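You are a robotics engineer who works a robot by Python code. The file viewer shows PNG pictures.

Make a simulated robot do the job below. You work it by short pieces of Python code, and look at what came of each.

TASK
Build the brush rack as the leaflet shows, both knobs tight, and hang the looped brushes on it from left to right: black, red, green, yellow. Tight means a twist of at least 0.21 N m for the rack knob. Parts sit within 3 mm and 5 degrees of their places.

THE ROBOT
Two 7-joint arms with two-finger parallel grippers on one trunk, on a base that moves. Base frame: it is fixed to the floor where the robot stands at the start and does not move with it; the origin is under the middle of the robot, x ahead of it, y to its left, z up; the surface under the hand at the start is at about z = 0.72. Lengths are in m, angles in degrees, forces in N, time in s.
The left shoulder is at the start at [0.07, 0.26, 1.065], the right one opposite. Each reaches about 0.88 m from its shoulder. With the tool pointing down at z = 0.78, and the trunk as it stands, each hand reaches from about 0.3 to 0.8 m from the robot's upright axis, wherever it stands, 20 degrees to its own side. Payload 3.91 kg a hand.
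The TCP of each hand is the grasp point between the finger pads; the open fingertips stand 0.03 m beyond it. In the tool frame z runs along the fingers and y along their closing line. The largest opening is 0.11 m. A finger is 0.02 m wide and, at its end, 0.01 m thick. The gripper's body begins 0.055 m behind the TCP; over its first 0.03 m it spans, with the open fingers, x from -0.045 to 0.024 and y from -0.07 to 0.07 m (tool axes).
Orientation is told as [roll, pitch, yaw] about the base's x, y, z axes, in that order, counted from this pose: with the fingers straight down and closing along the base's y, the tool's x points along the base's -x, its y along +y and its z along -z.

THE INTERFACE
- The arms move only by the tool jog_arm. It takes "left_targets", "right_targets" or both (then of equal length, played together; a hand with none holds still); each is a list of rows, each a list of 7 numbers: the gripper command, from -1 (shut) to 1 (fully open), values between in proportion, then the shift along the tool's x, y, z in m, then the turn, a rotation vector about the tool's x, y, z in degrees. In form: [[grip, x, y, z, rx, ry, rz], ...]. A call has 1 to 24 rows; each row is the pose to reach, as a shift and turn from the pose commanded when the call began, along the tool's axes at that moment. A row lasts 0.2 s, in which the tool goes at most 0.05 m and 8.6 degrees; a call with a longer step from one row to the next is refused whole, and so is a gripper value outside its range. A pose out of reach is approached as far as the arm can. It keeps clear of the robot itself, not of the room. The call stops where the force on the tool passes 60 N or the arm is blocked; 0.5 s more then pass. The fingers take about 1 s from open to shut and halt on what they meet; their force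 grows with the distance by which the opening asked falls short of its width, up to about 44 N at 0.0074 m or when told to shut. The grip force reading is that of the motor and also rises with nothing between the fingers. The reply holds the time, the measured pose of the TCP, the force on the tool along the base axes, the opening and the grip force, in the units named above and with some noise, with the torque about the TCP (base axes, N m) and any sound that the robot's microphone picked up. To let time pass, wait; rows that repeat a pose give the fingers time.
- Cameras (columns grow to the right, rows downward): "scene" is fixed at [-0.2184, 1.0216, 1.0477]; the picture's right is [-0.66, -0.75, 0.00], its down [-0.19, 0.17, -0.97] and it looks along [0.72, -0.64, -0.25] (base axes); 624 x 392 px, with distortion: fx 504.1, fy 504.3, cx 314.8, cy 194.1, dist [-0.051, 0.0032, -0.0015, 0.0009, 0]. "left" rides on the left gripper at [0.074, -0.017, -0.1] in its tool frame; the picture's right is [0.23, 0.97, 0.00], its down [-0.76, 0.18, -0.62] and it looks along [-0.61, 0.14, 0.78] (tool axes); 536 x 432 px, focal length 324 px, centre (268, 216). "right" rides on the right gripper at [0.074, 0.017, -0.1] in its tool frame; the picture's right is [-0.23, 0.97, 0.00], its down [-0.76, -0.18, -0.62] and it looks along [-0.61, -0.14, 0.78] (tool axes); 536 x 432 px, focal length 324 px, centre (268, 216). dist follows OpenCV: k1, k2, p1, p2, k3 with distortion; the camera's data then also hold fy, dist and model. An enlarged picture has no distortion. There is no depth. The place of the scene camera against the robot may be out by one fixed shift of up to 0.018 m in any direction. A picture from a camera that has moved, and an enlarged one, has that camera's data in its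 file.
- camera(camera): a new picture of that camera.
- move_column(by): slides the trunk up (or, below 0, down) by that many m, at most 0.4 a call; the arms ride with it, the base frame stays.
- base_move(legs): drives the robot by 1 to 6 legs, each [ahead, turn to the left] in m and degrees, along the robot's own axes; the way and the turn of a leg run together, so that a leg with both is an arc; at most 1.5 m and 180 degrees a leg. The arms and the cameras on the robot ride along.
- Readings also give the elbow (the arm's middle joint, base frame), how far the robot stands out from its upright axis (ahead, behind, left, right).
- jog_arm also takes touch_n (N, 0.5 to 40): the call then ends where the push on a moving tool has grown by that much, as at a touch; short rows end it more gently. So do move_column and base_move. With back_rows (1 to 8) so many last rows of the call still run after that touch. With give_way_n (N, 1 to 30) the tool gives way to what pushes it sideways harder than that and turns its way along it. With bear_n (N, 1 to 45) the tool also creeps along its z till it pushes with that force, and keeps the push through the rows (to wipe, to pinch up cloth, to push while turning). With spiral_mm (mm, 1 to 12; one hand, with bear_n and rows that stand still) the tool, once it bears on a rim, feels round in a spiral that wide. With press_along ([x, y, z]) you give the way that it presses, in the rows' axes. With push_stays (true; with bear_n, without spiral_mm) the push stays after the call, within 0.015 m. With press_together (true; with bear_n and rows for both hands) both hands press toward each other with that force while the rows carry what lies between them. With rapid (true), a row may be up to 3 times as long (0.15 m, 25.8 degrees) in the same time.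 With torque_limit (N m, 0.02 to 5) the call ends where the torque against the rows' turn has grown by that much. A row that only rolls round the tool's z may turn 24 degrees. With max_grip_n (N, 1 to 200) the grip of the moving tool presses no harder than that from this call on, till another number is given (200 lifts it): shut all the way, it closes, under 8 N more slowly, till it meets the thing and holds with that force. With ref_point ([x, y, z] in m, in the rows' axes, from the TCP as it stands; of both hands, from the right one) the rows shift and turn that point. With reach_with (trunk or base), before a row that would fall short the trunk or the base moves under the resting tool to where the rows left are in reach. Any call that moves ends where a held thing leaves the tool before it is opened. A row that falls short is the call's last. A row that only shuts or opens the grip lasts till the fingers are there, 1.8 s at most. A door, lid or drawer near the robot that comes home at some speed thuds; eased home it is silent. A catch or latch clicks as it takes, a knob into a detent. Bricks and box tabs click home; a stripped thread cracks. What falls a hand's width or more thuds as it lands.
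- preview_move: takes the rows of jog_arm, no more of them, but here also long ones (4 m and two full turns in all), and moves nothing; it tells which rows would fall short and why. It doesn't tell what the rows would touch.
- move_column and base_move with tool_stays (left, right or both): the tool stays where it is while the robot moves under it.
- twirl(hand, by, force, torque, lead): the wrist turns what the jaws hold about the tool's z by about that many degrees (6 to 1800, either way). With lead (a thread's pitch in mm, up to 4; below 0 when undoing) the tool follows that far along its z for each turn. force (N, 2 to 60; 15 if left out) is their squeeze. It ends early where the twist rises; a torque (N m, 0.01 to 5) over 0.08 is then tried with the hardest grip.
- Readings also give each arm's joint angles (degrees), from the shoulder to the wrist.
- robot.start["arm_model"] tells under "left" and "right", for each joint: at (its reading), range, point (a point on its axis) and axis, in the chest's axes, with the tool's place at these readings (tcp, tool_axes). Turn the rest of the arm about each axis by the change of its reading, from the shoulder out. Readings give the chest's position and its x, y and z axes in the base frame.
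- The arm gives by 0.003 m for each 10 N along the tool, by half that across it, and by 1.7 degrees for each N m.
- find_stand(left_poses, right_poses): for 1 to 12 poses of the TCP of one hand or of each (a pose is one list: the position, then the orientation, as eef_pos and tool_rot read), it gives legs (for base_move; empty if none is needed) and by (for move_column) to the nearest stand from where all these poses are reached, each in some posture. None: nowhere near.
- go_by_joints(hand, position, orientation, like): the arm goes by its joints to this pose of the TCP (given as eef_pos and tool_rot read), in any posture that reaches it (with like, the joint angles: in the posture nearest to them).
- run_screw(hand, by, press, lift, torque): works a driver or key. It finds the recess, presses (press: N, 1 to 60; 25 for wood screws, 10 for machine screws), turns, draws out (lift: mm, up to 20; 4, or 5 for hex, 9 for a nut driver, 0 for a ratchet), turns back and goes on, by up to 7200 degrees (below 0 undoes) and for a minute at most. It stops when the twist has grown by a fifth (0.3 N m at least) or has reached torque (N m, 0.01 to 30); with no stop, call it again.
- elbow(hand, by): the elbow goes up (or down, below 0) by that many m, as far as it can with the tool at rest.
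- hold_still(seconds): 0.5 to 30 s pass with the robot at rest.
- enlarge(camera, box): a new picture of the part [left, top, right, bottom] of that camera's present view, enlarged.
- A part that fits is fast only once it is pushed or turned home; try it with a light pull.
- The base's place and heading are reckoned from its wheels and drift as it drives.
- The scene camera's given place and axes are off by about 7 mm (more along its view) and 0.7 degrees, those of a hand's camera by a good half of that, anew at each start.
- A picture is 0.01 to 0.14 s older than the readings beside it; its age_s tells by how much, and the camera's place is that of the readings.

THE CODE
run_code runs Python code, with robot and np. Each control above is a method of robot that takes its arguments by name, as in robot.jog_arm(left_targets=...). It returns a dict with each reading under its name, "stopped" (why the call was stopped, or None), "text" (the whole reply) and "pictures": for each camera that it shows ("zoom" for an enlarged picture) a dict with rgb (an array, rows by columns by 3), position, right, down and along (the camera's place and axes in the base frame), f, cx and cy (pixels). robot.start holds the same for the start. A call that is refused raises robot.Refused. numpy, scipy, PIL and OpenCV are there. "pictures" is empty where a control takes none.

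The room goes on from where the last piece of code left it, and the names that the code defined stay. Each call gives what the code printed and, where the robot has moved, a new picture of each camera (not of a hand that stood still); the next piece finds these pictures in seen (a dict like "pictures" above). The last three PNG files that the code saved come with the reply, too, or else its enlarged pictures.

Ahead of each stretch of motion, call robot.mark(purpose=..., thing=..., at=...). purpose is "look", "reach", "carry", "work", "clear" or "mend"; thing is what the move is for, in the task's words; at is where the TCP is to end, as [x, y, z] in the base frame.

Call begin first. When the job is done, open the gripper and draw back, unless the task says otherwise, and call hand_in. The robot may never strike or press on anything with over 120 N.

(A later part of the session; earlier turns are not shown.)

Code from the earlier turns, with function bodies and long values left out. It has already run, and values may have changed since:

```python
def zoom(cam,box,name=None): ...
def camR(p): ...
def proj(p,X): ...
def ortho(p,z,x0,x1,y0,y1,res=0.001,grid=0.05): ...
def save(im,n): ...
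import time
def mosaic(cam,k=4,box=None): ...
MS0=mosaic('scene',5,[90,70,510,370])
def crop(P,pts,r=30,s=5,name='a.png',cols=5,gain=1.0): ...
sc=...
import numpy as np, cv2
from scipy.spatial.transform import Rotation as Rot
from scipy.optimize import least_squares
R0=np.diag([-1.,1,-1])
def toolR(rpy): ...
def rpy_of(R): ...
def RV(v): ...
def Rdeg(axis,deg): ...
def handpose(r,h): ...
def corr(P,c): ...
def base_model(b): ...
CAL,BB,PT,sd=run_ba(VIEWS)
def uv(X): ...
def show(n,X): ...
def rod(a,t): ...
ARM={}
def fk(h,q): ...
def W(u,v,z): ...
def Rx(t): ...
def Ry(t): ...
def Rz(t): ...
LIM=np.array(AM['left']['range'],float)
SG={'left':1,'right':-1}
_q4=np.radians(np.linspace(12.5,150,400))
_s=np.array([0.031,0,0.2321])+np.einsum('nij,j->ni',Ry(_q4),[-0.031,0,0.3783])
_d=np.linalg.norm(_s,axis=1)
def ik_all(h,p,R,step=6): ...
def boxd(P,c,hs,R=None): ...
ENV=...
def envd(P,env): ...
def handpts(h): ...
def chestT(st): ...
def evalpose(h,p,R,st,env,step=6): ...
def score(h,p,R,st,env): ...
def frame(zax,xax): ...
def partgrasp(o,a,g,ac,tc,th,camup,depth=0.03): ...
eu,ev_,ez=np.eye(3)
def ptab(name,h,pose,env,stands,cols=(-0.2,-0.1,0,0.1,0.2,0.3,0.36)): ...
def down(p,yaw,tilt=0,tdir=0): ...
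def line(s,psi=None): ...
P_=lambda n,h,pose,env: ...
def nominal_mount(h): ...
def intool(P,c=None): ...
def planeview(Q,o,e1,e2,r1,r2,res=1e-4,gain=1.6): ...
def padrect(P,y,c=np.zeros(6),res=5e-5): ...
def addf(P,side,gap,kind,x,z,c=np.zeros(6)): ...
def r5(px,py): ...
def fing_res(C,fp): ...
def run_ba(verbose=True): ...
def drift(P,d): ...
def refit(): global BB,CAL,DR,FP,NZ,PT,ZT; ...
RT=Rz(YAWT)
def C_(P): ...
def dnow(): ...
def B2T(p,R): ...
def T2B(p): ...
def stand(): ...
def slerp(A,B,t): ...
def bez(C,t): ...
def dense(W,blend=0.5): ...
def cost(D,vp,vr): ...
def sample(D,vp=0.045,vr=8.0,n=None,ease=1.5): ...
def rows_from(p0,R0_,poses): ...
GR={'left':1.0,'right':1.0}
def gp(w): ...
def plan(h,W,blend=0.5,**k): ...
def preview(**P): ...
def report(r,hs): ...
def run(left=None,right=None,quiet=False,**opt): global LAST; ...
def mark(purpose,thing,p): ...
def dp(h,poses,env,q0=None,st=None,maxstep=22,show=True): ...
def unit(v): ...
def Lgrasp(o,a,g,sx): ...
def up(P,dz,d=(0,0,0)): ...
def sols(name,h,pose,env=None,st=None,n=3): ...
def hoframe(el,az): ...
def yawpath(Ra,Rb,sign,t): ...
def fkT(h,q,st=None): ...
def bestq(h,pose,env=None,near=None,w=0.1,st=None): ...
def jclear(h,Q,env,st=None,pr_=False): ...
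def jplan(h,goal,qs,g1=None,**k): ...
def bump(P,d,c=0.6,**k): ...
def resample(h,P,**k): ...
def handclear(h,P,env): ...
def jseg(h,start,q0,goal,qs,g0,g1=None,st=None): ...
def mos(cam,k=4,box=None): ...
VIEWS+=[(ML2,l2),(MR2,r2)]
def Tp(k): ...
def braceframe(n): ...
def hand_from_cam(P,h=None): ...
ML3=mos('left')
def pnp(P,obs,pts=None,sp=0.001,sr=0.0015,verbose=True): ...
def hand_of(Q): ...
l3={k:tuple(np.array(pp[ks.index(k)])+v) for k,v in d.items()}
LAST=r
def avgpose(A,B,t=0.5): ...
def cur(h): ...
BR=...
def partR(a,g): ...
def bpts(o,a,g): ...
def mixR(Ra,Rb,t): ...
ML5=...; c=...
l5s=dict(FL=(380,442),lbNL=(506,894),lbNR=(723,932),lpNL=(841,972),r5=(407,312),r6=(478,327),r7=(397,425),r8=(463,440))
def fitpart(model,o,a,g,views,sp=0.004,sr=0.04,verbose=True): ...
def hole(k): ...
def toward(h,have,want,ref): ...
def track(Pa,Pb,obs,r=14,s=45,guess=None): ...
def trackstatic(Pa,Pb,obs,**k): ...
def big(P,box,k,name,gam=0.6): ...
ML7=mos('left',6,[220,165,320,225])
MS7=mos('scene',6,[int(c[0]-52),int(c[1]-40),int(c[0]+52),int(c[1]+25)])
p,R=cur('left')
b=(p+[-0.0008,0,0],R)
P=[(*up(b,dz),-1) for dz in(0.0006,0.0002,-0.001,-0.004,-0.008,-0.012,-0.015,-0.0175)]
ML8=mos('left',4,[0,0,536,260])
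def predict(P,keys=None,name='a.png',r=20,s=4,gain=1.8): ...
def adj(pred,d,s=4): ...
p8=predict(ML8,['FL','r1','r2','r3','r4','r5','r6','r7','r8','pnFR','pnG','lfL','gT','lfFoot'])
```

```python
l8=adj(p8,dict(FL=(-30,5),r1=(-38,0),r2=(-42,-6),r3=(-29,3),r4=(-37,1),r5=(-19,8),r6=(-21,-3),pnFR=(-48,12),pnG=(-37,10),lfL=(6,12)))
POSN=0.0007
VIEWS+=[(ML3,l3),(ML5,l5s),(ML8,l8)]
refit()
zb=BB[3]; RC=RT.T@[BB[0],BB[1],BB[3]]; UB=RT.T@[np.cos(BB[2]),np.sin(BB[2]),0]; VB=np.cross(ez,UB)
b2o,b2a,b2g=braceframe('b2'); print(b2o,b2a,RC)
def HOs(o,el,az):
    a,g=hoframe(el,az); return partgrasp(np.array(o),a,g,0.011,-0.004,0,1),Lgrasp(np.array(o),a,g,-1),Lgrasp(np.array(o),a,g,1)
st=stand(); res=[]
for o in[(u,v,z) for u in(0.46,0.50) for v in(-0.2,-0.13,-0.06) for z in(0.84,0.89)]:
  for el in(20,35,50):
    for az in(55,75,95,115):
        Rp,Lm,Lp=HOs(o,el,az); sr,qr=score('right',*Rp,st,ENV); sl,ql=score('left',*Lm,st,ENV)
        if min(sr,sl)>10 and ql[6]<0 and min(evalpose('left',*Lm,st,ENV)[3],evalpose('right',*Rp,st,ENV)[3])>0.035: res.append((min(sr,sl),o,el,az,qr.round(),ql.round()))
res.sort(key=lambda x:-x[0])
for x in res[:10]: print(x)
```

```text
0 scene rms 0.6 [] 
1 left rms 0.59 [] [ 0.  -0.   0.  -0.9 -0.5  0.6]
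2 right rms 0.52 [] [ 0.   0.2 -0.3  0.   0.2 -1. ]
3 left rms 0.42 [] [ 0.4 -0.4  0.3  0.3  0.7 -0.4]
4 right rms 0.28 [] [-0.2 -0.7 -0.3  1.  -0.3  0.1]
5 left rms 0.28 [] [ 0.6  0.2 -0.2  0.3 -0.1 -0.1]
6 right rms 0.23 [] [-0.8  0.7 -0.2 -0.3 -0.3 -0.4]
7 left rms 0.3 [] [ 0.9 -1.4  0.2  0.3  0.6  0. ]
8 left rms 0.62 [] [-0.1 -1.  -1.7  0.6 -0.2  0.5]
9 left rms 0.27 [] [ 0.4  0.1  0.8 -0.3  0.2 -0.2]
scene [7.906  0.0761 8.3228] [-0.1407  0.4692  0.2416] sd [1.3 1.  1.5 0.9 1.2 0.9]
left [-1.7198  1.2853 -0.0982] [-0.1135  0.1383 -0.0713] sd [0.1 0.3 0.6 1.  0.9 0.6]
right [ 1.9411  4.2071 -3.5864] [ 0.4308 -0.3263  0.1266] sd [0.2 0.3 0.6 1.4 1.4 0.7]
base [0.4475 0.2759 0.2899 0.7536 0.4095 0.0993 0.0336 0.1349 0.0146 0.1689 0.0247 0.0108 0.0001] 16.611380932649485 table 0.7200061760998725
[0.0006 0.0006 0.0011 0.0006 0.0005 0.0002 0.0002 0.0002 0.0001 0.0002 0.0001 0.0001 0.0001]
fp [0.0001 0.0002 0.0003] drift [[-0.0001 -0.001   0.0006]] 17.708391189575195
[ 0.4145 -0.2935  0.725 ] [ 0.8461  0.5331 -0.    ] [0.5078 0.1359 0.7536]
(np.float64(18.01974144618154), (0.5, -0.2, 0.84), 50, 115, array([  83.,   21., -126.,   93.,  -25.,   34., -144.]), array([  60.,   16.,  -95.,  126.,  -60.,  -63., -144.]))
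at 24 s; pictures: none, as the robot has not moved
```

```python
res=[]
for o in[(u,v,z) for u in(0.49,0.52) for v in(-0.24,-0.2,-0.15) for z in(0.80,0.83)]:
  for el in(40,50,60):
    for az in(105,115,125):
        Rp,Lm,Lp=HOs(o,el,az); sr,qr=score('right',*Rp,st,ENV); sl,ql=score('left',*Lm,st,ENV)
        ch=min(evalpose('left',*Lm,st,ENV)[3],evalpose('right',*Rp,st,ENV)[3])
        if min(sr,sl)>10 and ql[6]<0 and ch>0.03: res.append((round(min(sr,sl),1),o,el,az,qr.round(),ql.round(),round(ch,3)))
res.sort(key=lambda x:-x[0])
for x in res[:12]: print(x)
```

```text
(np.float64(25.5), (0.52, -0.2, 0.83), 60, 105, array([  73.,   26., -117.,   86.,  -23.,   39., -144.]), array([  80.,   12., -113.,  119.,  -46.,  -40., -146.]), np.float64(0.065))
(np.float64(24.2), (0.49, -0.2, 0.8), 60, 105, array([  71.,   26., -123.,   88.,  -16.,   37., -144.]), array([  79.,    8., -120.,  118.,  -40.,  -45., -146.]), np.float64(0.077))
(np.float64(24.0), (0.52, -0.24, 0.83), 60, 105, array([  76.,   29., -123.,   85.,  -19.,   44., -144.]), array([  83.,    5., -115.,  113.,  -44.,  -37., -144.]), np.float64(0.069))
(np.float64(23.7), (0.49, -0.24, 0.83), 60, 105, array([  76.,   32., -123.,   91.,  -19.,   40., -145.]), array([  84.,    1., -118.,  116.,  -44.,  -40., -137.]), np.float64(0.095))
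(np.float64(22.4), (0.49, -0.2, 0.83), 60, 105, array([  73.,   29., -117.,   93.,  -22.,   35., -144.]), array([  75.,   10., -107.,  122.,  -56.,  -45., -141.]), np.float64(0.091))
(np.float64(22.3), (0.52, -0.2, 0.8), 60, 105, array([  71.,   24., -121.,   81.,  -18.,   41., -144.]), array([  82.,    9., -123.,  115.,  -34.,  -40., -150.]), np.float64(0.05))
(np.float64(20.9), (0.52, -0.15, 0.8), 60, 115, array([  73.,   13., -126.,   75.,  -17.,   47., -144.]), array([  62.,   20.,  -96.,  122.,  -63.,  -53., -144.]), np.float64(0.037))
(np.float64(19.6), (0.52, -0.24, 0.8), 60, 105, array([  71.,   27., -119.,   79.,  -24.,   45., -150.]), array([  86.,    0., -127.,  110.,  -31.,  -36., -144.]), np.float64(0.055))
(np.float64(19.0), (0.49, -0.24, 0.8), 60, 105, array([  68.,   31., -114.,   85.,  -29.,   40., -153.]), array([  78.,    3., -117.,  112.,  -43.,  -42., -144.]), np.float64(0.081))
(np.float64(19.0), (0.49, -0.24, 0.83), 50, 115, array([  79.,   27., -119.,   92.,  -35.,   35., -153.]), array([  62.,    9., -100.,  120.,  -55.,  -63., -144.]), np.float64(0.09))
(np.float64(19.0), (0.49, -0.24, 0.83), 60, 115, array([  77.,   26., -124.,   85.,  -26.,   48., -153.]), array([  83.,   -3., -116.,  116.,  -56.,  -45., -119.]), np.float64(0.079))
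(np.float64(19.0), (0.49, -0.2, 0.8), 60, 115, array([  72.,   21., -122.,   81.,  -26.,   45., -153.]), array([  78.,    3., -118.,  119.,  -51.,  -51., -126.]), np.float64(0.063))
at 24 s; pictures: none, as the robot has not moved
```

```python
ho=np.array([0.50,-0.19,0.83]);ha,hg=hoframe(62,103)
G2=partgrasp(b2o,b2a,b2g,0.011,-0.004,0,1)
HR,HL,_=HOs(ho,62,103); HLpre=(HL[0]+ha*0.08,HL[1])
ENV['braceL']=([RC[0],RC[1]+0.169,zb+0.04],[0.005,0.022,0.04],None)
S_=cur('left'); back=(S_[0]-S_[1][:,2]*0.045+[0,0,0.005],S_[1])
qb=bestq('left',back,near=np.array(LAST['left_joint angles']),w=1); qh=bestq('left',HLpre); print(qb,qh)
D,QQ=jseg('left',back,qb,HLpre,[qh],gp(0.06),gp(0.036)); print(jclear('left',QQ[::10],ENV,pr_=True))
def join(*Ds,k=10):
    """concatenate dense paths and round the joints"""
    D=[d for X in Ds for d in X]; s=cost(D,0.045,8.0); N=int(s[-1]*6)+2; out=[]
    for xi in np.linspace(0,s[-1],N):
        i=min(np.searchsorted(s,xi,'right')-1,len(D)-2); out.append(slerp(D[i],D[i+1],np.clip((xi-s[i])/(s[i+1]-s[i]),0,1)))
    for it in range(k): out=[out[0]]+[slerp(out[i],slerp(out[i-1],out[i+1],.5),.6) for i in range(1,N-1)]+[out[-1]]
    return out
Dl=join(dense([(*S_,gp(0.06)),(*back,gp(0.06))]),D)
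pl=[(*S_,gp(0.06))]+sample(Dl,vr=8.3); print(len(pl),handclear('left',pl[3:],ENV))
preview(left=pl+[(*HL,0)]);
```

```text
[ -46.8875   49.4983  -44.0771  123.2278   68.8874  -14.2131 -151.5   ] [ 101.0675    8.91   -123.4183  135.0811  -41.5036  -36.4591 -129.    ]
[ -47.   49.  -44.  123.   69.  -14. -152.] [0.442 0.304 0.809] [ 0.86 -0.   -0.51] el [0.19 0.5  1.07] [0.208 0.092 0.025]
[ -28.   44.  -54.  125.   55.  -17. -149.] [0.488 0.149 0.809] [ 0.83 -0.33 -0.45] el [0.23 0.46 1.  ] [0.163 0.053 0.017]
[  -9.   39.  -64.  126.   41.  -20. -146.] [ 0.51  -0.001  0.858] [ 0.7  -0.65 -0.3 ] el [0.3  0.41 0.96] [0.151 0.07  0.062]
[   9.   34.  -74.  128.   27.  -23. -143.] [ 0.492 -0.123  0.93 ] [ 0.44 -0.89 -0.14] el [0.39 0.35 0.94] [0.093 0.127 0.122]
[  28.   29.  -84.  129.   13.  -25. -140.] [ 0.439 -0.199  0.989] [ 0.11 -0.99 -0.08] el [0.48 0.29 0.96] [0.065 0.19  0.202]
[  47.   24.  -94.  131.   -1.  -28. -137.] [ 0.383 -0.225  1.007] [-0.2  -0.96 -0.2 ] el [0.56 0.23 1.02] [0.133 0.24  0.271]
[  65.   19. -104.  132.  -15.  -31. -134.] [ 0.362 -0.21   0.986] [-0.33 -0.83 -0.46] el [0.62 0.18 1.11] [0.12  0.237 0.228]
[  84.   14. -114.  134.  -29.  -34. -132.] [ 0.405 -0.169  0.956] [-0.2  -0.64 -0.74] el [0.65 0.14 1.22] [0.185 0.216 0.176]
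[0.0651 0.0533 0.0174]
31 [0.054 0.008]
preview: every row is in reach
at 24 s; pictures: scene
```

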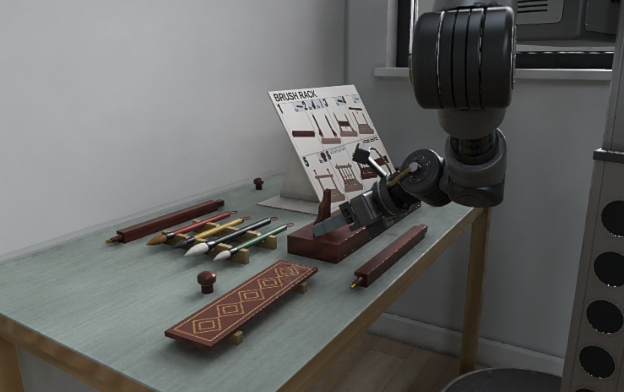

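```python
from scipy.interpolate import BSpline
def fkb(h,Q,st):
    sg=SG[h]; q=np.radians(Q); c,Rc=chestT(st); Sh=np.array([0.0698,0.26*sg,0])
    F3=Ry(-q[:,0])@Rx(sg*q[:,1])@Rz(sg*q[:,2]); El=Sh+F3@np.array([0.031,0,-0.3783]); F4=F3@Ry(-q[:,3]); W5=El+F4@np.array([-0.031,0,-0.2321])
    F5=F4@Rx(sg*q[:,4]); W6=W5+F5@np.array([0,0,-0.0776]); R=F5@Ry(-q[:,5])@Rz(sg*q[:,6])@R0; p=W6+0.19*R[:,:,2]
    return p@Rc.T+c,Rc@R,W5@Rc.T+c,El@Rc.T+c,Rc@Sh+c
def spheres(h,Q,st,gap=0.06,held=None):
    p,R,W5,El,Sh=fkb(h,Q,st); hp=handpts(h); w=gap/2+0.006
    T=np.vstack([hp,[[0,y,z,0.011] for y in(-w,w) for z in(0.022,-0.01)]]+([held] if held is not None else []))
    A=np.stack([W5,W5*.67+El*.33,W5*.33+El*.67,El,El*.6+Sh*.4],1)
    return np.concatenate([A,p[:,None]+np.einsum('nij,kj->nki',R,T[:,:3])],1),np.r_[[.047,.052,.058,.068,.068],T[:,3]],p,R
BODY={'chest':([-0.02,0,-0.04],[0.155,0.17,0.15],None),'col':([-0.14,0,-0.5],[0.07,0.13,0.5],None)}
def topt(h,q0,q1,env,st=None,gap=0.06,held=None,other=None,nc=4,N=30,clr=0.04,mar=14,init=None,wq=0.35,verbose=True):
    st=st or stand(); c,Rc=chestT(st); n=nc+2; kn=np.r_[[0]*3,np.linspace(0,1,n-2),[1]*3]
    Bm=lambda m: BSpline.design_matrix(np.linspace(0,1,m),kn,3).toarray(); B=Bm(N); q0=np.array(q0,float);q1=np.array(q1,float)
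    gv=np.array([kn[i+1:i+4].mean() for i in range(n)]); x0=(q0+gv[1:-1,None]*(q1-q0)) if init is None else np.array([np.interp(gv[1:-1],np.linspace(0,1,len(init)),np.array(init)[:,j]) for j in range(7)]).T
    def dist(Q):
        P,r,p,R=spheres(h,Q,st,gap,held); d=envd(P,env)-r
        db=envd((P-c)@Rc,BODY)-r; db[:,4]=1; d=np.minimum(d,db+0.01)
        if other is not None: d=np.minimum(d,(np.linalg.norm(P[:,:,None]-other[0],axis=-1)-other[1]).min(-1)-r)
        return d,p,R
    de=dist(np.array([q0,q1]))[0]; t=np.linspace(0,1,N)[:,None]
    need=np.minimum(clr,np.minimum(de[0]+t*0.25,de[1]+(1-t)*0.25))
    mg=lambda Q: np.minimum(Q-LIM[:,0],LIM[:,1]-Q); me=mg(np.array([q0,q1])); mneed=np.minimum(mar,np.minimum(me[0]+t*60,me[1]+(1-t)*60))
    def f(x):
        Q=B@np.vstack([q0,x.reshape(-1,7),q1]); d,p,R=dist(Q); dR=(R[1:]-R[:-1]).reshape(N-1,9)/np.sqrt(2)
        return np.r_[(np.diff(p,axis=0)/0.04).ravel(),(dR/np.radians(8)).ravel(),(wq*np.diff(Q,axis=0)/8).ravel(),(np.diff(p,2,axis=0)/0.02).ravel(),(np.maximum(need-d,0)/0.004).ravel(),(np.maximum(mneed-mg(Q),0)/2.5).ravel()]
    s=least_squares(f,x0.ravel(),x_scale=10,max_nfev=60); Q=Bm(80)@np.vstack([q0,s.x.reshape(-1,7),q1]); d,p,R=dist(Q)
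    if verbose: print('topt cost %.1f  min clr(mid) %.3f  margin %.0f  len %.2f rot %.0f'%(s.cost,d[12:-12].min(),mg(Q).min(),np.linalg.norm(np.diff(p,axis=0),axis=1).sum(),np.degrees(np.linalg.norm((R[1:]-R[:-1]).reshape(-1,9),axis=1).sum()/np.sqrt(2))))
    return Q
def qpath(h,Q,start,goal,g0,g1=None,st=None,gs=(0,1)):
    p,R=fkb(h,Q,st or stand())[:2]; g1=g0 if g1 is None else g1; ts=np.linspace(0,1,len(Q))
    d0=start[0]-p[0];d1=goal[0]-p[-1]; r0=Rot.from_matrix(R[0].T@start[1]).as_rotvec(); r1=Rot.from_matrix(R[-1].T@goal[1]).as_rotvec()
    return [(p[i]+d0*(1-t)+d1*t,R[i]@RV(r0*(1-t)+r1*t),g0+(g1-g0)*np.clip((t-gs[0])/(gs[1]-gs[0]),0,1)) for i,t in enumerate(ts)]
def armsph(h,q=None,gap=0.06,held=None):
    P,r,_,_=spheres(h,np.array([LAST[h+'_joint angles'] if q is None else q],float),stand(),gap,held); return P[0],r
def Q_(h): return np.array(LAST[h+'_joint angles'],float)
def showpath(P,k=3):
    for p in P[::k]+[P[-1]]: print(p[0].round(3),'z',p[1][:,2].round(2),'x',p[1][:,0].round(2),round(p[2],2))
print(fkb('left',Q_('left')[None],stand())[0],cur('left')[0],fkb('right',Q_('right')[None],stand())[0],cur('right')[0])
ho=np.array([0.51,-0.19,0.81]); HR,HL,_=HOs(ho,62,103); HLpre=(HL[0]+ha*0.075,HL[1]); qh=bestq('left',HLpre)
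qG2=bestq('right',G2,near=Q_('right'),w=0.3); print(qh,qG2)
t=time.time(); Q=topt('left',qb,qh,ENV,gap=0.05,other=armsph('right',qG2)); print(time.time()-t)
Dl=join(dense([(*S_,gp(0.06)),(*back,gp(0.06))]),qpath('left',Q,back,HLpre,gp(0.06),gp(0.036)))
pl=[(*S_,gp(0.06))]+sample(Dl,vr=8.3); print(len(pl),handclear('left',pl[3:],ENV)); showpath(pl)
preview(left=pl+[(*HL,0)]);
```

```text
[[0.4803 0.3031 0.7813]] [0.4808 0.3045 0.7812] [[ 0.4057 -0.347   0.9229]] [ 0.405  -0.3473  0.9223]
[  21.8234    8.8199  -61.8453  130.802    58.0721 -114.8407   45.    ] [  70.3297   18.4893 -121.8423  109.8823  -59.1653  -30.      -50.2741]
topt cost 19.3  min clr(mid) 0.040  margin 0  len 0.53 rot 223
3.521672487258911
31 [0.077 0.036]
[0.481 0.305 0.781] z [ 0.86 -0.   -0.51] x [ 0.51 -0.01  0.86] 0.09
[0.431 0.265 0.819] z [ 0.88 -0.02 -0.48] x [0.48 0.19 0.86] 0.07
[0.415 0.191 0.819] z [ 0.86 -0.02 -0.51] x [0.43 0.57 0.7 ] 0.02
[0.41  0.115 0.811] z [ 0.81 -0.07 -0.59] x [0.36 0.84 0.4 ] -0.02
[0.413 0.045 0.806] z [ 0.72 -0.18 -0.67] x [0.25 0.97 0.02] -0.06
[ 0.422 -0.009  0.807] z [ 0.62 -0.29 -0.73] x [ 0.06  0.94 -0.33] -0.1
[ 0.436 -0.044  0.812] z [ 0.49 -0.39 -0.78] x [-0.23  0.8  -0.55] -0.15
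[ 0.454 -0.068  0.824] z [ 0.36 -0.46 -0.81] x [-0.56  0.59 -0.58] -0.2
[ 0.477 -0.093  0.85 ] z [ 0.26 -0.48 -0.84] x [-0.84  0.33 -0.44] -0.25
[ 0.497 -0.116  0.891] z [ 0.17 -0.47 -0.86] x [-0.98  0.02 -0.2 ] -0.31
[ 0.502 -0.126  0.931] z [ 0.11 -0.46 -0.88] x [-0.97 -0.22 -0.  ] -0.35
[ 0.502 -0.126  0.931] z [ 0.11 -0.46 -0.88] x [-0.97 -0.22 -0.  ] -0.35
preview: left hand would fall short: row 17, 18, 19, 20, 21, 22, 23, 24 (row 17: the arm would meet the robot's body; short by 0.009 m and 5.0 degrees; another posture of the arm reaches the last pose; with reach_with the robot looks for a place from which the rows are in reach)
at 24 s; pictures: scene
```

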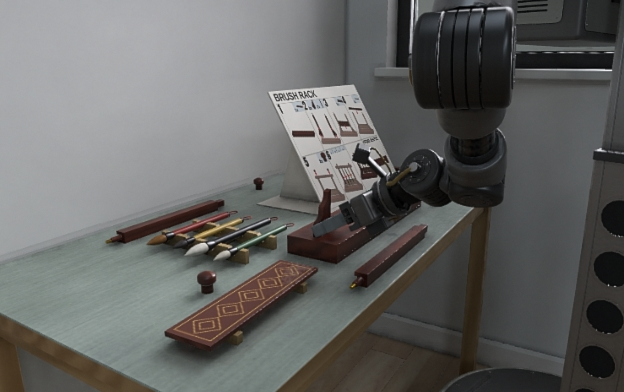

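```python
ik_grid=ik_all
def ik_swivel(h,p,R,step=5):
    sg=SG[h]; Sh=np.array([0.0698,0.26*sg,0]); W6=p-0.19*R[:,2]; phi=np.radians(np.arange(0,360,step)); n=len(phi)
    W5=np.tile(W6-0.0776*R[:,2]*0.7,(n,1)); ref=unit(np.cross(W6-Sh,[0.3,0.2*sg,1])); M=R@R0
    for it in range(14):
        d=Sh-W5; L_=np.linalg.norm(d,axis=1); e=d/L_[:,None]; q4=np.interp(L_,_d[::-1],_q4[::-1])
        s=np.stack([np.interp(q4,_q4,_s[:,0]),np.interp(q4,_q4,_s[:,2])],1); s/=np.linalg.norm(s,axis=1)[:,None]
        a=ref-e*(e@ref)[:,None]; a/=np.linalg.norm(a,axis=1)[:,None]; y=a*np.cos(phi)[:,None]+np.cross(e,a)*np.sin(phi)[:,None]; w=np.cross(y,e)
        F4=np.stack([e*s[:,:1]+w*s[:,1:],y,e*s[:,1:]-w*s[:,:1]],2); N_=np.swapaxes(F4,1,2)@M
        a5=np.arctan2(-N_[:,1,2],N_[:,2,2]); b=np.arcsin(np.clip(N_[:,0,2],-1,1)); a7=np.arctan2(-N_[:,0,1],N_[:,0,0])
        Wn=W6+0.0776*(F4@Rx(a5))[:,:,2]; err=np.linalg.norm(Wn-W5,axis=1); W5=Wn
    good=(err<5e-4)&(L_>_d.min())&(L_<_d.max()); F3=F4@Ry(q4); El=W5+F4@np.array([0.031,0,0.2321]); out=[]
    for br in(1,-1):
        a2=np.arctan2(-F3[:,1,2],br*np.hypot(F3[:,0,2],F3[:,2,2])); a1=np.arctan2(br*F3[:,0,2],br*F3[:,2,2]); a3=np.arctan2(br*F3[:,1,0],br*F3[:,1,1])
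        out.append(np.degrees(np.stack([-a1,sg*a2,sg*a3,q4,sg*a5,-b,sg*a7],1)))
    q=np.vstack(out); ok=np.all((q>=LIM[:,0])&(q<=LIM[:,1]),1)&np.r_[good,good]
    return q[ok],np.vstack([W5,W5])[ok],np.vstack([El,El])[ok]
def ik_all(h,p,R,step=6):
    if np.linalg.norm(p-0.19*R[:,2]-[0.0698,0.26*SG[h],0])>0.70: return np.zeros((0,7)),np.zeros((0,3)),np.zeros((0,3))
    a=ik_swivel(h,p,R,max(step,3)); b=ik_grid(h,p,R,max(step,4)); return tuple(np.vstack([x,y]) for x,y in zip(a,b))
q,_,_=ik_swivel('left',ARM['left']['tcp'],ARM['left']['Rt']); print(len(q),[np.abs(fk('left',np.radians(x))[0]-ARM['left']['tcp']).max().round(4) for x in q[::4]])
qb=bestq('left',back,near=Q_('left'),w=1); qh=bestq('left',HLpre); print(qb,qh,bestq('left',HL),bestq('right',HR))
Q=topt('left',qb,qh,ENV,gap=0.05,other=armsph('right',qG2))
Dl=join(dense([(*S_,gp(0.06)),(*back,gp(0.06))]),qpath('left',Q,back,HLpre,gp(0.06),gp(0.036)))
pl=[(*S_,gp(0.06))]+sample(Dl,vr=8.3); print(len(pl),handclear('left',pl[3:],ENV)); showpath(pl); print(Q[::13].round())
preview(left=pl+[(*HL,0)]);
```

```text
24 [np.float64(0.0003), np.float64(0.0005), np.float64(0.0005), np.float64(0.0005), np.float64(0.0004), np.float64(0.0004)]
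[ -48.7761   48.4365  -40.7943  123.3435   66.4577  -13.8719 -151.552 ] [  77.7619   16.7807  -98.5142  130.7779  -68.1439  -38.1987 -135.5662] [  83.5547    8.6939 -121.7495  117.867   -38.309   -38.4801 -147.    ] [  69.8922   26.0635 -118.2702   85.454   -18.1141   38.3256 -143.    ]
topt cost 13.3  min clr(mid) 0.040  margin 13  len 0.52 rot 171
25 [0.057 0.037]
[0.481 0.305 0.781] z [ 0.86 -0.   -0.51] x [ 0.51 -0.01  0.86] 0.09
[0.428 0.252 0.817] z [ 0.84 -0.18 -0.51] x [ 0.51 -0.05  0.86] 0.06
[0.449 0.125 0.818] z [ 0.71 -0.53 -0.46] x [ 0.45 -0.15  0.88] 0.0
[0.497 0.016 0.818] z [ 0.48 -0.74 -0.47] x [ 0.29 -0.37  0.88] -0.06
[ 0.515 -0.054  0.828] z [ 0.25 -0.79 -0.56] x [ 0.03 -0.58  0.82] -0.13
[ 0.512 -0.092  0.844] z [ 0.1  -0.72 -0.69] x [-0.3  -0.68  0.67] -0.2
[ 0.507 -0.115  0.87 ] z [ 0.06 -0.63 -0.78] x [-0.63 -0.63  0.46] -0.25
[ 0.503 -0.128  0.903] z [ 0.07 -0.54 -0.84] x [-0.88 -0.43  0.2 ] -0.31
[ 0.502 -0.126  0.931] z [ 0.11 -0.46 -0.88] x [-0.97 -0.22 -0.  ] -0.35
[ 0.502 -0.126  0.931] z [ 0.11 -0.46 -0.88] x [-0.97 -0.22 -0.  ] -0.35
[[ -49.   48.  -41.  123.   66.  -14. -152.]
 [ -37.   50.  -52.  128.   49.  -10. -158.]
 [ -10.   49.  -60.  125.   24.  -21. -156.]
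 [  16.   46.  -70.  122.   -2.  -30. -151.]
 [  38.   40.  -80.  122.  -26.  -37. -145.]
 [  57.   30.  -90.  125.  -48.  -42. -141.]
 [  76.   18.  -98.  130.  -67.  -39. -136.]]
preview: every row is in reach
at 24 s; pictures: scene
```

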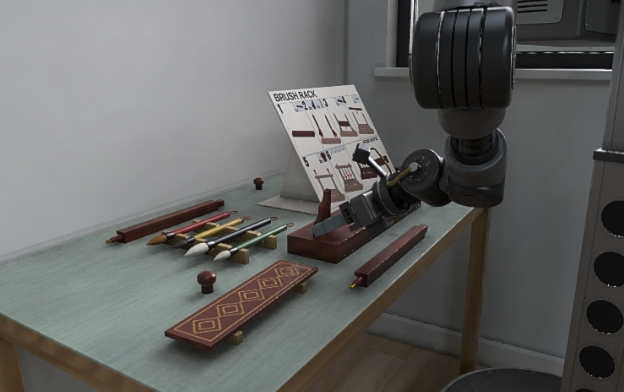

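```python
def grip(h,g,**k):
    global LAST
    r=robot.jog_arm(**{h+'_targets':[[float(g),0,0,0,0,0,0]]},**k); LAST=r; GR[h]=g; report(r,[h]); return r
pr=plan('right',[(G2[0]+[0,0,0.08],G2[1]),(G2[0]+[0,0,0.003],G2[1])],0.8,n=len(pl)-1)
preview(left=pl[1:],right=pr)
mark('clear','brace',back[0]); grip('left',gp(0.06))
mark('reach','second brace',G2[0]); r=run(left=pl[1:],right=pr); print(G2[0],HLpre[0])
```

```text
preview: every row is in reach
left T [0.4811 0.3041 0.7808] z [ 0.857 -0.003 -0.516] x [ 0.516 -0.01   0.857] F [0.2 0.  0.5] Tq [ 0.   -0.03 -0.01] gap 0.0598 gf 0.0 q [-37.4, 51.4, -48.1, 117.2, 67.0, -19.7, -145.9]
clock 24.6 stopped None ["left joints allow a turn about the tool's z of: [20.0, -320.0]"]
left T [ 0.503  -0.1256  0.9322] z [ 0.108 -0.458 -0.882] x [-0.975 -0.224 -0.003] F [-0.1  0.6  0. ] Tq [-0.01  0.01  0.  ] gap 0.036 gf 0.0 q [75.4, 16.9, -94.9, 131.1, -72.3, -38.3, -135.0]
right T [ 0.4245 -0.2866  0.7534] z [ 0.002 -0.    -1.   ] x [0.845 0.534 0.001] F [-0.  -0.1  0.2] Tq [-0.02 -0.03 -0.01] gap 0.066 gf 0.1 q [73.8, 16.4, -126.9, 110.7, -54.9, -28.6, -48.4]
clock 30.1 stopped None ["left joints allow a turn about the tool's z of: [30.0, -300.0]", "right joints allow a turn about the tool's z of: [230.0, -130.0]"]
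[ 0.4238 -0.2876  0.751 ] [ 0.5024 -0.1258  0.931 ]
at 30 s; pictures: scene, right, left
```

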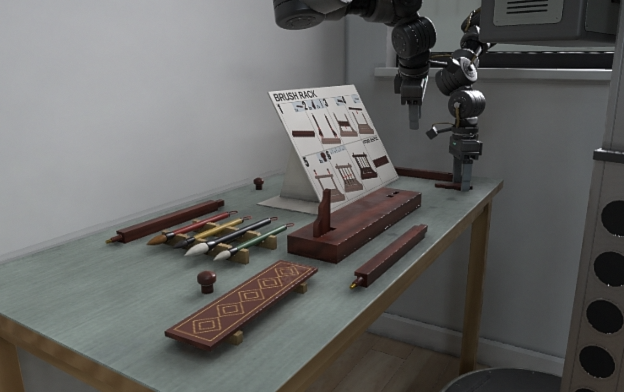

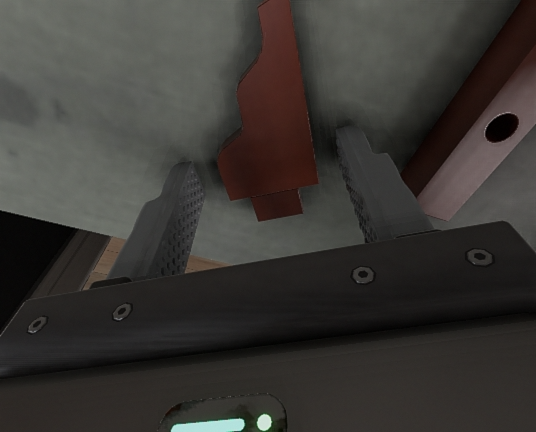

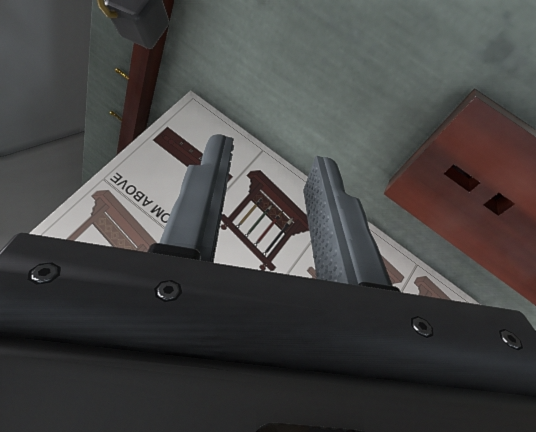

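```python
ML9=mos('left',4,[130,50,536,250]); MR9=mos('right',4,[200,0,536,230])
p9=predict(ML9,['NR','FR','NRb','lfR']+['r'+a+b for a in 'pb' for b in('NL','NR','FL','FR')],'a.png')
q9=predict(MR9,['b2o','b2i','b2to','b2ti','barNR','barH','b2po'],'b.png')
```

```text
[(0, 'NR'), (1, 'FR'), (2, 'NRb'), (3, 'lfR'), (4, 'rpNL'), (5, 'rpNR'), (6, 'rpFL'), (7, 'rpFR'), (8, 'rbNL'), (9, 'rbNR'), (10, 'rbFL'), (11, 'rbFR')]
[(0, 'b2o'), (1, 'b2i'), (2, 'b2to'), (3, 'b2ti'), (4, 'barNR'), (5, 'barH'), (6, 'b2po')]
at 30 s; pictures: a.png, b.png
```

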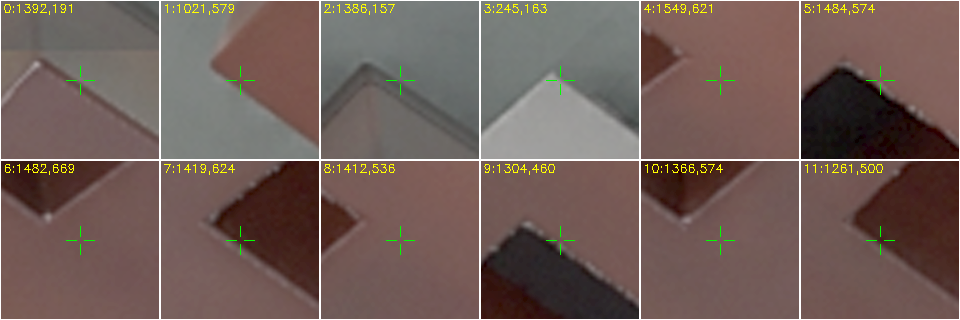

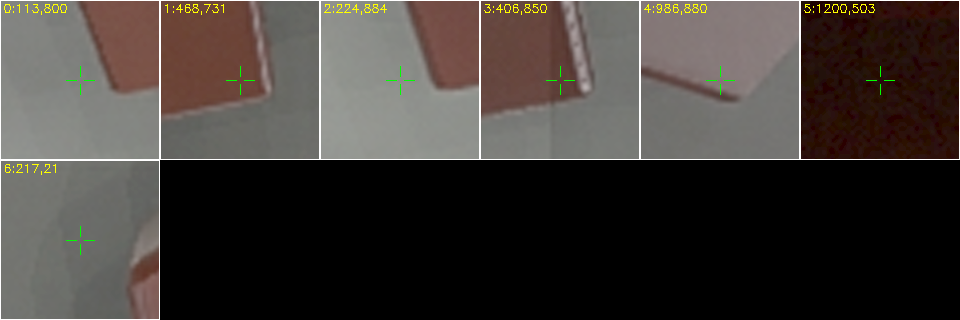

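```python
l9=adj(p9,dict(NR=(-43,-17),FR=(-32,-16),NRb=(-35,-19),lfR=(-9,-8),rpNL=(-33,-23),rpNR=(-37,-18),rpFL=(-32,-22),rpFR=(-37,-17),rbNL=(-38,-20),rbNR=(-36,-18),rbFL=(-35,-19),rbFR=(-35,-18)))
r9=adj(q9,dict(b2o=(33,14),b2i=(32,15),b2to=(35,10),b2ti=(34,15),barNR=(22,23),b2po=(48,38)))
def scenecheck(keys=('FL','NL','NR','FR','NLb','NRb','FLb','rpFL','rbFL')):
    M=mos('scene',5,[280,180,430,275]); g={k:np.array(sc[k])+[(90-280)*5,(70-180)*5] for k in keys}
    t=track(MS0,M,{k:sc[k] for k in keys},r=8,s=12,guess=g); print({k:(np.array(t[k])-g[k]).round(1).tolist() for k in t}); return M
scenecheck()
VIEWS+=[(ML9,l9),(MR9,r9)]; refit()
zb=BB[3]; RC=RT.T@[BB[0],BB[1],BB[3]]; UB=RT.T@[np.cos(BB[2]),np.sin(BB[2]),0]; VB=np.cross(ez,UB)
b2o,b2a,b2g=braceframe('b2'); G2=partgrasp(b2o,b2a,b2g,0.011,-0.004,0,1)
p,R=hand_of(pnp(MR9,r9)); print(p,cur('right')[0],G2[0]-p,np.degrees(Rot.from_matrix(G2[1]@R.T).as_rotvec()))
```

```text
{'FL': [0.1, 0.2], 'NL': [-0.1, -0.1], 'NR': [-8.1, 5.0], 'FR': [-0.0, 0.0], 'NLb': [0.0, -0.1], 'NRb': [0.1, 0.1], 'FLb': [0.0, -0.3], 'rpFL': [0.2, 0.1], 'rbFL': [0.0, 0.0]}
0 scene rms 0.61 [] 
1 left rms 0.58 [] [ 0.2  0.1 -0.1 -0.9 -0.3  0.5]
2 right rms 0.55 [] [-0.1  0.2 -0.1  0.2  0.1 -0.7]
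3 left rms 0.42 [] [ 0.4 -0.3  0.3  0.1  0.8 -0.5]
4 right rms 0.31 [] [-0.3 -0.6 -0.3  0.9 -0.3 -0.1]
5 left rms 0.37 [] [1.  0.2 0.1 0.4 0.1 0.1]
6 right rms 0.1 [] [-0.3  0.7  0.  -0.3 -0.2 -0.1]
7 left rms 0.3 [] [ 1.4 -1.4  0.4  0.3  0.6  0.1]
8 left rms 0.6 [] [ 0.1 -1.  -1.7  0.6 -0.1  0.4]
9 left rms 0.28 [] [ 0.6  0.1  0.8 -0.4  0.4 -0.4]
10 left rms 0.44 [] [ 0.8  0.5 -0.5 -0.1 -0.2  0.4]
11 right rms 0.27 [] [-0.5 -0.4 -0.4  0.  -0.2 -0.5]
scene [ 7.7716 -0.0564  7.316 ] [-0.1479  0.4722  0.2375] sd [1.3 1.  1.4 0.9 1.1 0.9]
left [-1.6502  1.3593 -0.2625] [-0.1121  0.114  -0.0609] sd [0.1 0.3 0.5 1.  0.8 0.6]
right [ 1.9697  4.2669 -3.7336] [ 0.4298 -0.3356  0.1244] sd [0.2 0.3 0.5 1.3 1.2 0.7]
base [0.4475 0.2759 0.29   0.7536 0.4099 0.0994 0.0336 0.1351 0.0146 0.1691 0.0247 0.0108 0.0001] 16.61672622737393 table 0.7199483862242323
[0.0006 0.0006 0.0011 0.0006 0.0004 0.0002 0.0002 0.0002 0.0001 0.0002 0.0001 0.0001 0.0001]
fp [0.0001 0.0003 0.0002] drift [[-0.0004 -0.0005  0.0003]] 23.882132530212402
pnp shift mm [0.3853 0.6151 0.0416] deg [ 0.0005 -0.0156 -0.0327] res [0.1 0.1 0.3 0.5 0.6 0.1]
[ 0.4248 -0.2861  0.7537] [ 0.4243 -0.2862  0.7534] [-0.0011 -0.0016 -0.0028] [-0.0893  0.1373 -0.1474]
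at 30 s; pictures: 471_zoom.png, 472_zoom.png, 473_zoom.png
```

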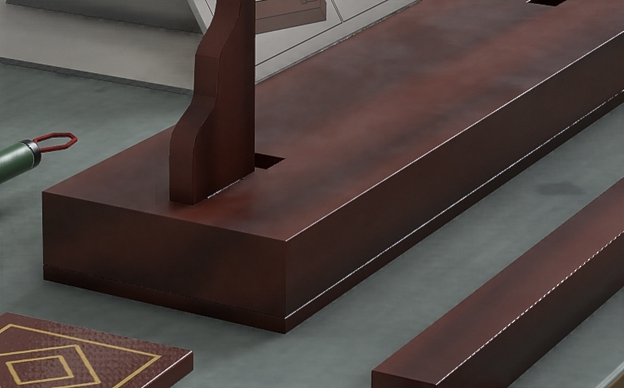

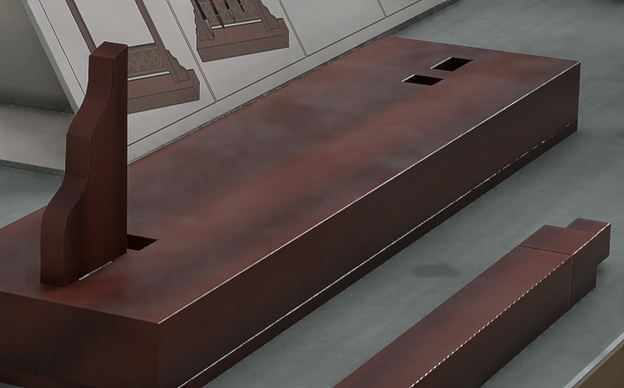

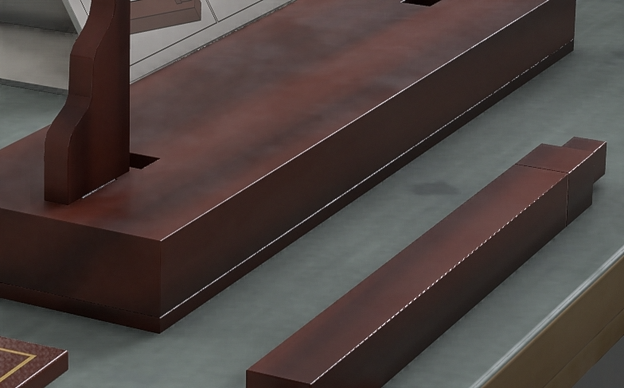

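```python
s=cur('right')[1].T@(G2[0]-p)
r=robot.jog_arm(right_targets=[[gp(0.062),*s,0,0,0],[gp(0.05),*s,0,0,0],[-1,*s,0,0,0]]); LAST=r; GR['right']=-1; report(r,['right'])
def heldpts(G,o,a,g,L_):
    t=np.cross(g,a); return np.array([[*(G[1].T@(o+a*x+g*y+t*z-G[0])),r] for x,y,z,r in L_])
BSPH=[(-0.008,0,0,0.012),(0.015,0,0,0.02),(0.045,0.01,0,0.014),(0.07,0.016,0,0.009)]
hb=heldpts(G2,b2o,b2a,b2g,BSPH)
S_=cur('right'); lift=up(S_,0.025); ql=bestq('right',lift,near=Q_('right'),w=1); qr=bestq('right',HR)
Q=topt('right',ql,qr,ENV,gap=0.043,held=hb,other=armsph('left',gap=0.036),clr=0.03)
pr=sample(join(dense([(*S_,-1),(*lift,-1)]),qpath('right',Q,lift,HR,-1))); print(len(pr)); showpath(pr)
r=preview(right=pr)
if r['text'].startswith('every') and abs(LAST['right_finger_gap']-0.0425)<0.002:
    mark('carry','second brace',HR[0]); r=run(right=pr); print(HR[0])
    ML10=mos('left',4,[130,0,450,250]); MR10=mos('right',4,[150,0,450,250]); save(ML10['rgb'],'l.png'); save(MR10['rgb'],'r.png')
```

```text
right T [ 0.4231 -0.2889  0.7506] z [ 0.002  0.001 -1.   ] x [0.845 0.534 0.002] F [-0.5  0.9 -0.1] Tq [ 0.02 -0.03  0.  ] gap 0.0427 gf 44.1 q [72.4, 17.4, -125.9, 110.1, -55.3, -29.3, -50.0]
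clock 31.9 stopped None ["right joints allow a turn about the tool's z of: [230.0, -130.0]"]
topt cost 3.1  min clr(mid) 0.041  margin 24  len 0.14 rot 92
14
[ 0.424 -0.288  0.765] z [ 0.    0.01 -1.  ] x [0.84 0.54 0.01] -1.0
[ 0.453 -0.266  0.81 ] z [ 0.02  0.27 -0.96] x [0.67 0.71 0.21] -1.0
[ 0.478 -0.245  0.816] z [ 0.    0.52 -0.86] x [0.43 0.77 0.47] -1.0
[ 0.497 -0.226  0.824] z [-0.07  0.72 -0.69] x [0.17 0.69 0.71] -1.0
[ 0.512 -0.209  0.831] z [-0.18  0.85 -0.49] x [-0.08  0.49  0.87] -1.0
[ 0.514 -0.207  0.832] z [-0.2   0.86 -0.47] x [-0.11  0.46  0.88] -1.0
preview: every row is in reach
right T [ 0.5141 -0.208   0.8323] z [-0.199  0.862 -0.466] x [-0.103  0.454  0.885] F [0.7 0.1 0. ] Tq [-0.01  0.03  0.  ] gap 0.0427 gf 44.1 q [69.1, 26.4, -116.6, 85.0, -20.1, 38.6, -144.2]
clock 35.2 stopped None ["right joints allow a turn about the tool's z of: [340.0, -40.0]"]
[ 0.514  -0.2073  0.8319]
at 35 s; pictures: scene, right, l.png, r.png
```

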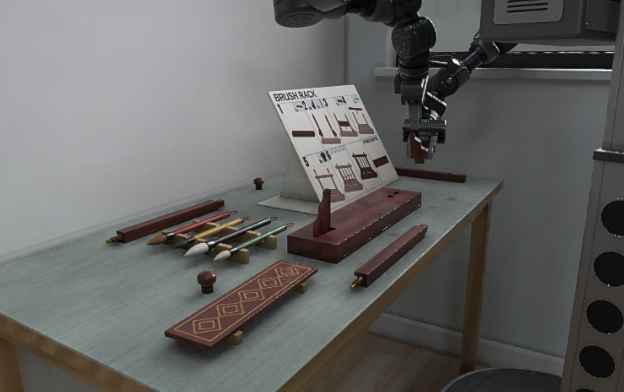

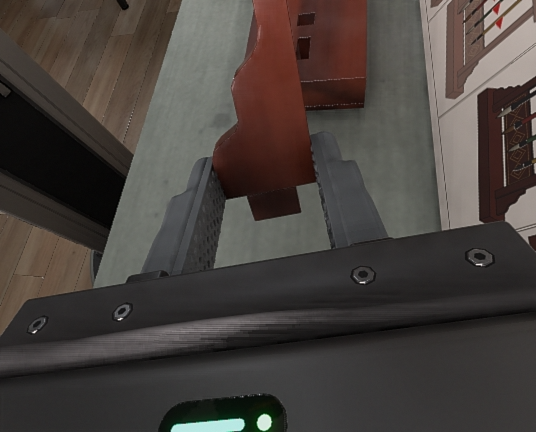

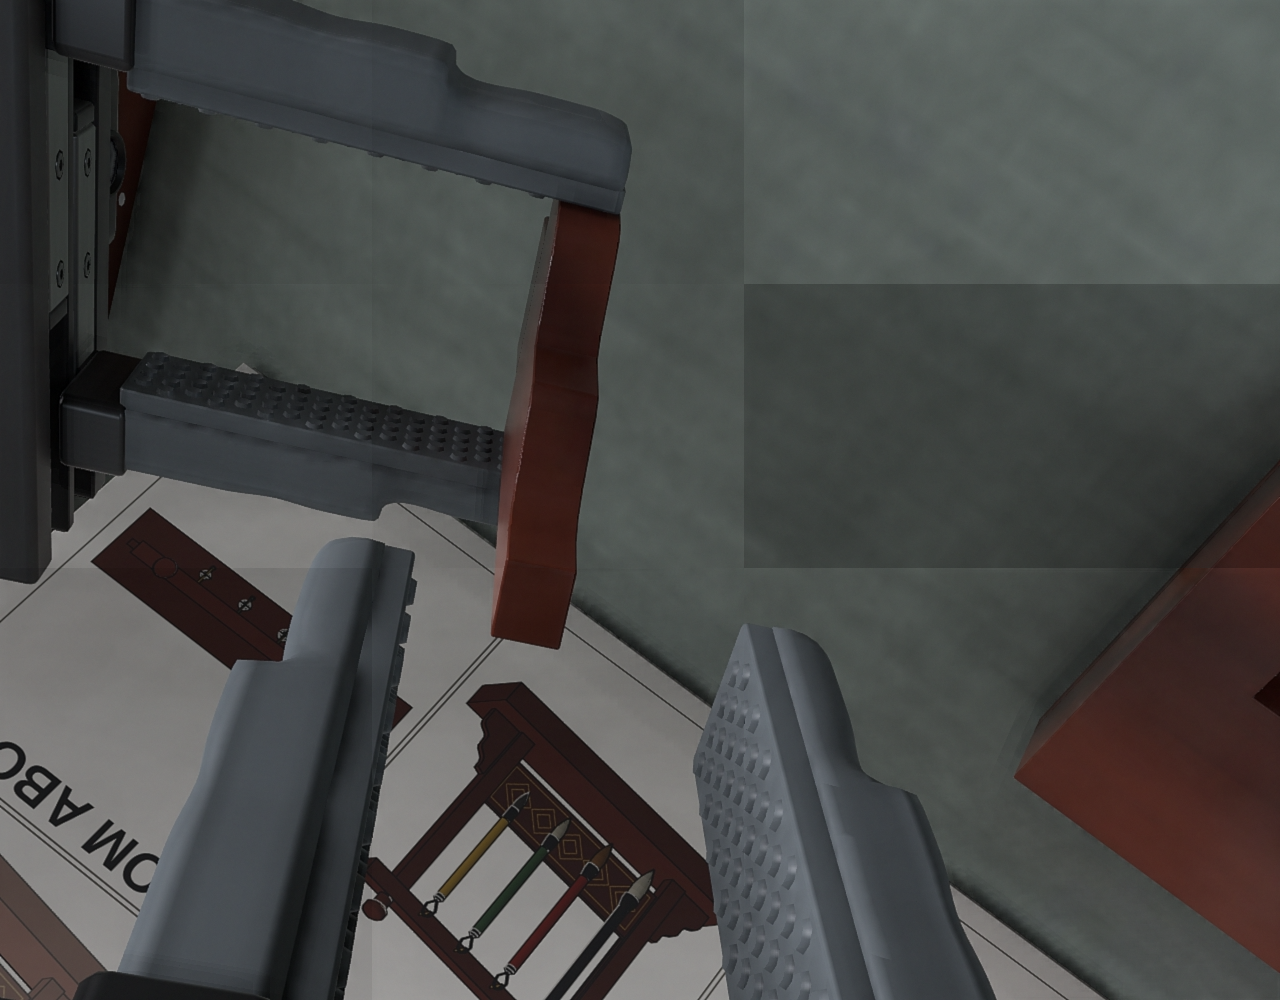

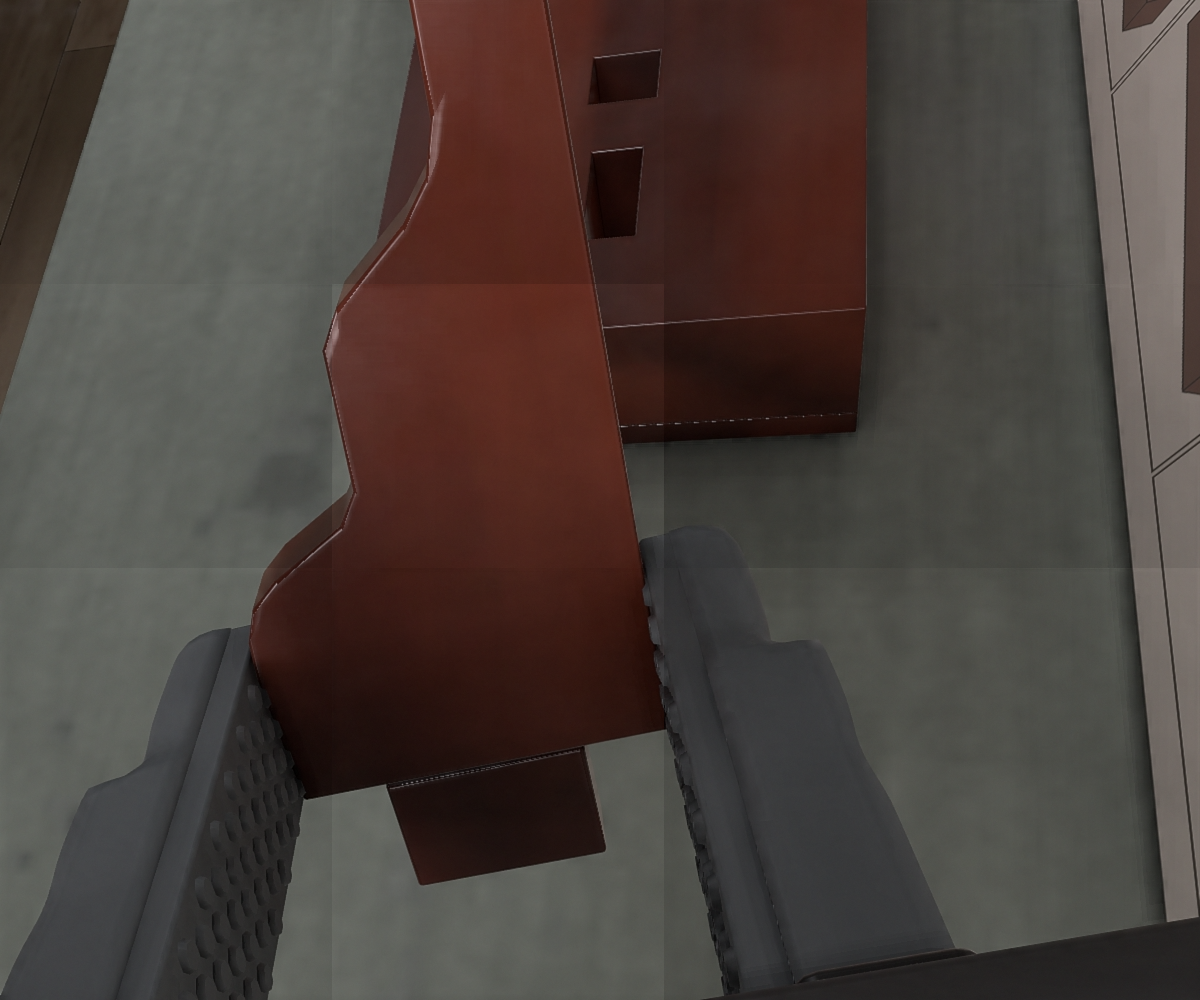

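```python
r10s=dict(FR=(866,308),FRb=(856,431),rpNL=(595,57),rpFL=(661,49),rpFR=(656,97),rpNR=(589,103),rbNL=(592,153),rbFL=(643,147),rbFR=(636,234))
r10p=dict(to=(421,885),ti=(606,851),o=(307,798),i=(666,729))
l10s={k:l9[k] for k in('FR',)}; l10s['FR']=(l9['FR'][0],l9['FR'][1]+200)
l10p=dict(pi=(491,635),pib=(559,649),pob=(577,570))
crop(MR10,list(r10s.values())+list(r10p.values()),r=16,s=5,name='a.png',cols=7,gain=1.8)
have=fitpart(BR,ho,ha,hg,[(ML10,l10s,l10p),(MR10,r10s,r10p)],sp=0.002,sr=0.02); print(have,ho,ha,hg)
Ql=pnp(ML10,{**l10s,**l10p},bpts(*have)); p,R=hand_of(Ql)
HL=Lgrasp(*have,-1); print('left move',R.T@(HL[0]-p),np.degrees(Rot.from_matrix(R.T@HL[1]).as_rotvec()))
```

```text
left shift [-0.2  0.9 -0.3] {'FR': 1.4, 'pi': 1.1, 'pib': 0.6, 'pob': 0.5}
right shift [ 0.8 -0.5 -1.2] {'FR': 0.7, 'FRb': 1.0, 'rpNL': 0.7, 'rpFL': 0.6, 'rpFR': 1.3, 'rpNR': 1.6, 'rbNL': 1.2, 'rbFL': 0.8, 'rbFR': 0.5, 'to': 0.6, 'ti': 1.2, 'o': 0.7, 'i': 3.1}
sd mm/mrad [0.23 0.42 0.54 7.38 9.18 6.54]
(array([ 0.5103, -0.1902,  0.81  ]), array([-0.0926,  0.455 ,  0.8857]), array([ 0.9747,  0.223 , -0.0126])) [ 0.51 -0.19  0.81] [-0.1056  0.4574  0.8829] [ 0.9744  0.225  -0.    ]
pnp shift mm [-0.2388  0.7994 -0.3217] deg [-0.0656  0.0192  0.0594] res [1.  1.1 0.5 0.5]
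left move [-0.0003 -0.0014  0.0763] [-0.3162  0.8201 -0.3507]
at 35 s; pictures: a.png
```

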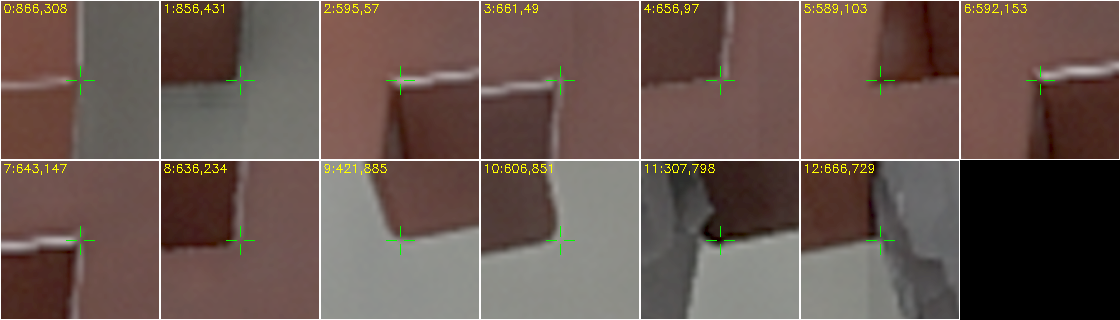

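```python
p0,Rl=cur('left'); tg=(p0+Rl@np.array([-0.0003,-0.0014,0.0763]),Rl@RV(np.radians([-0.2,0.4,-0.3])))
P=plan('left',[(*tg,gp(0.026))],vp=0.025); preview(left=P)
mark('reach','second brace',tg[0]); r=run(left=P)
ML11=mos('left',4,[130,0,450,250]); save(ML11['rgb'],'l.png'); print(tg[0])
```

```text
preview: every row is in reach
left T [ 0.511  -0.1625  0.8648] z [ 0.099 -0.456 -0.884] x [-0.975 -0.222  0.006] F [ 0.6 -0.2  0.2] Tq [-0.01 -0.03 -0.01] gap 0.0264 gf 0.1 q [65.8, 15.2, -96.2, 116.0, -61.0, -41.8, -154.9]
clock 36.6 stopped None ["left joints allow a turn about the tool's z of: [20.0, -330.0]"]
[ 0.5114 -0.1614  0.8655]
at 37 s; pictures: scene, left, l.png
```

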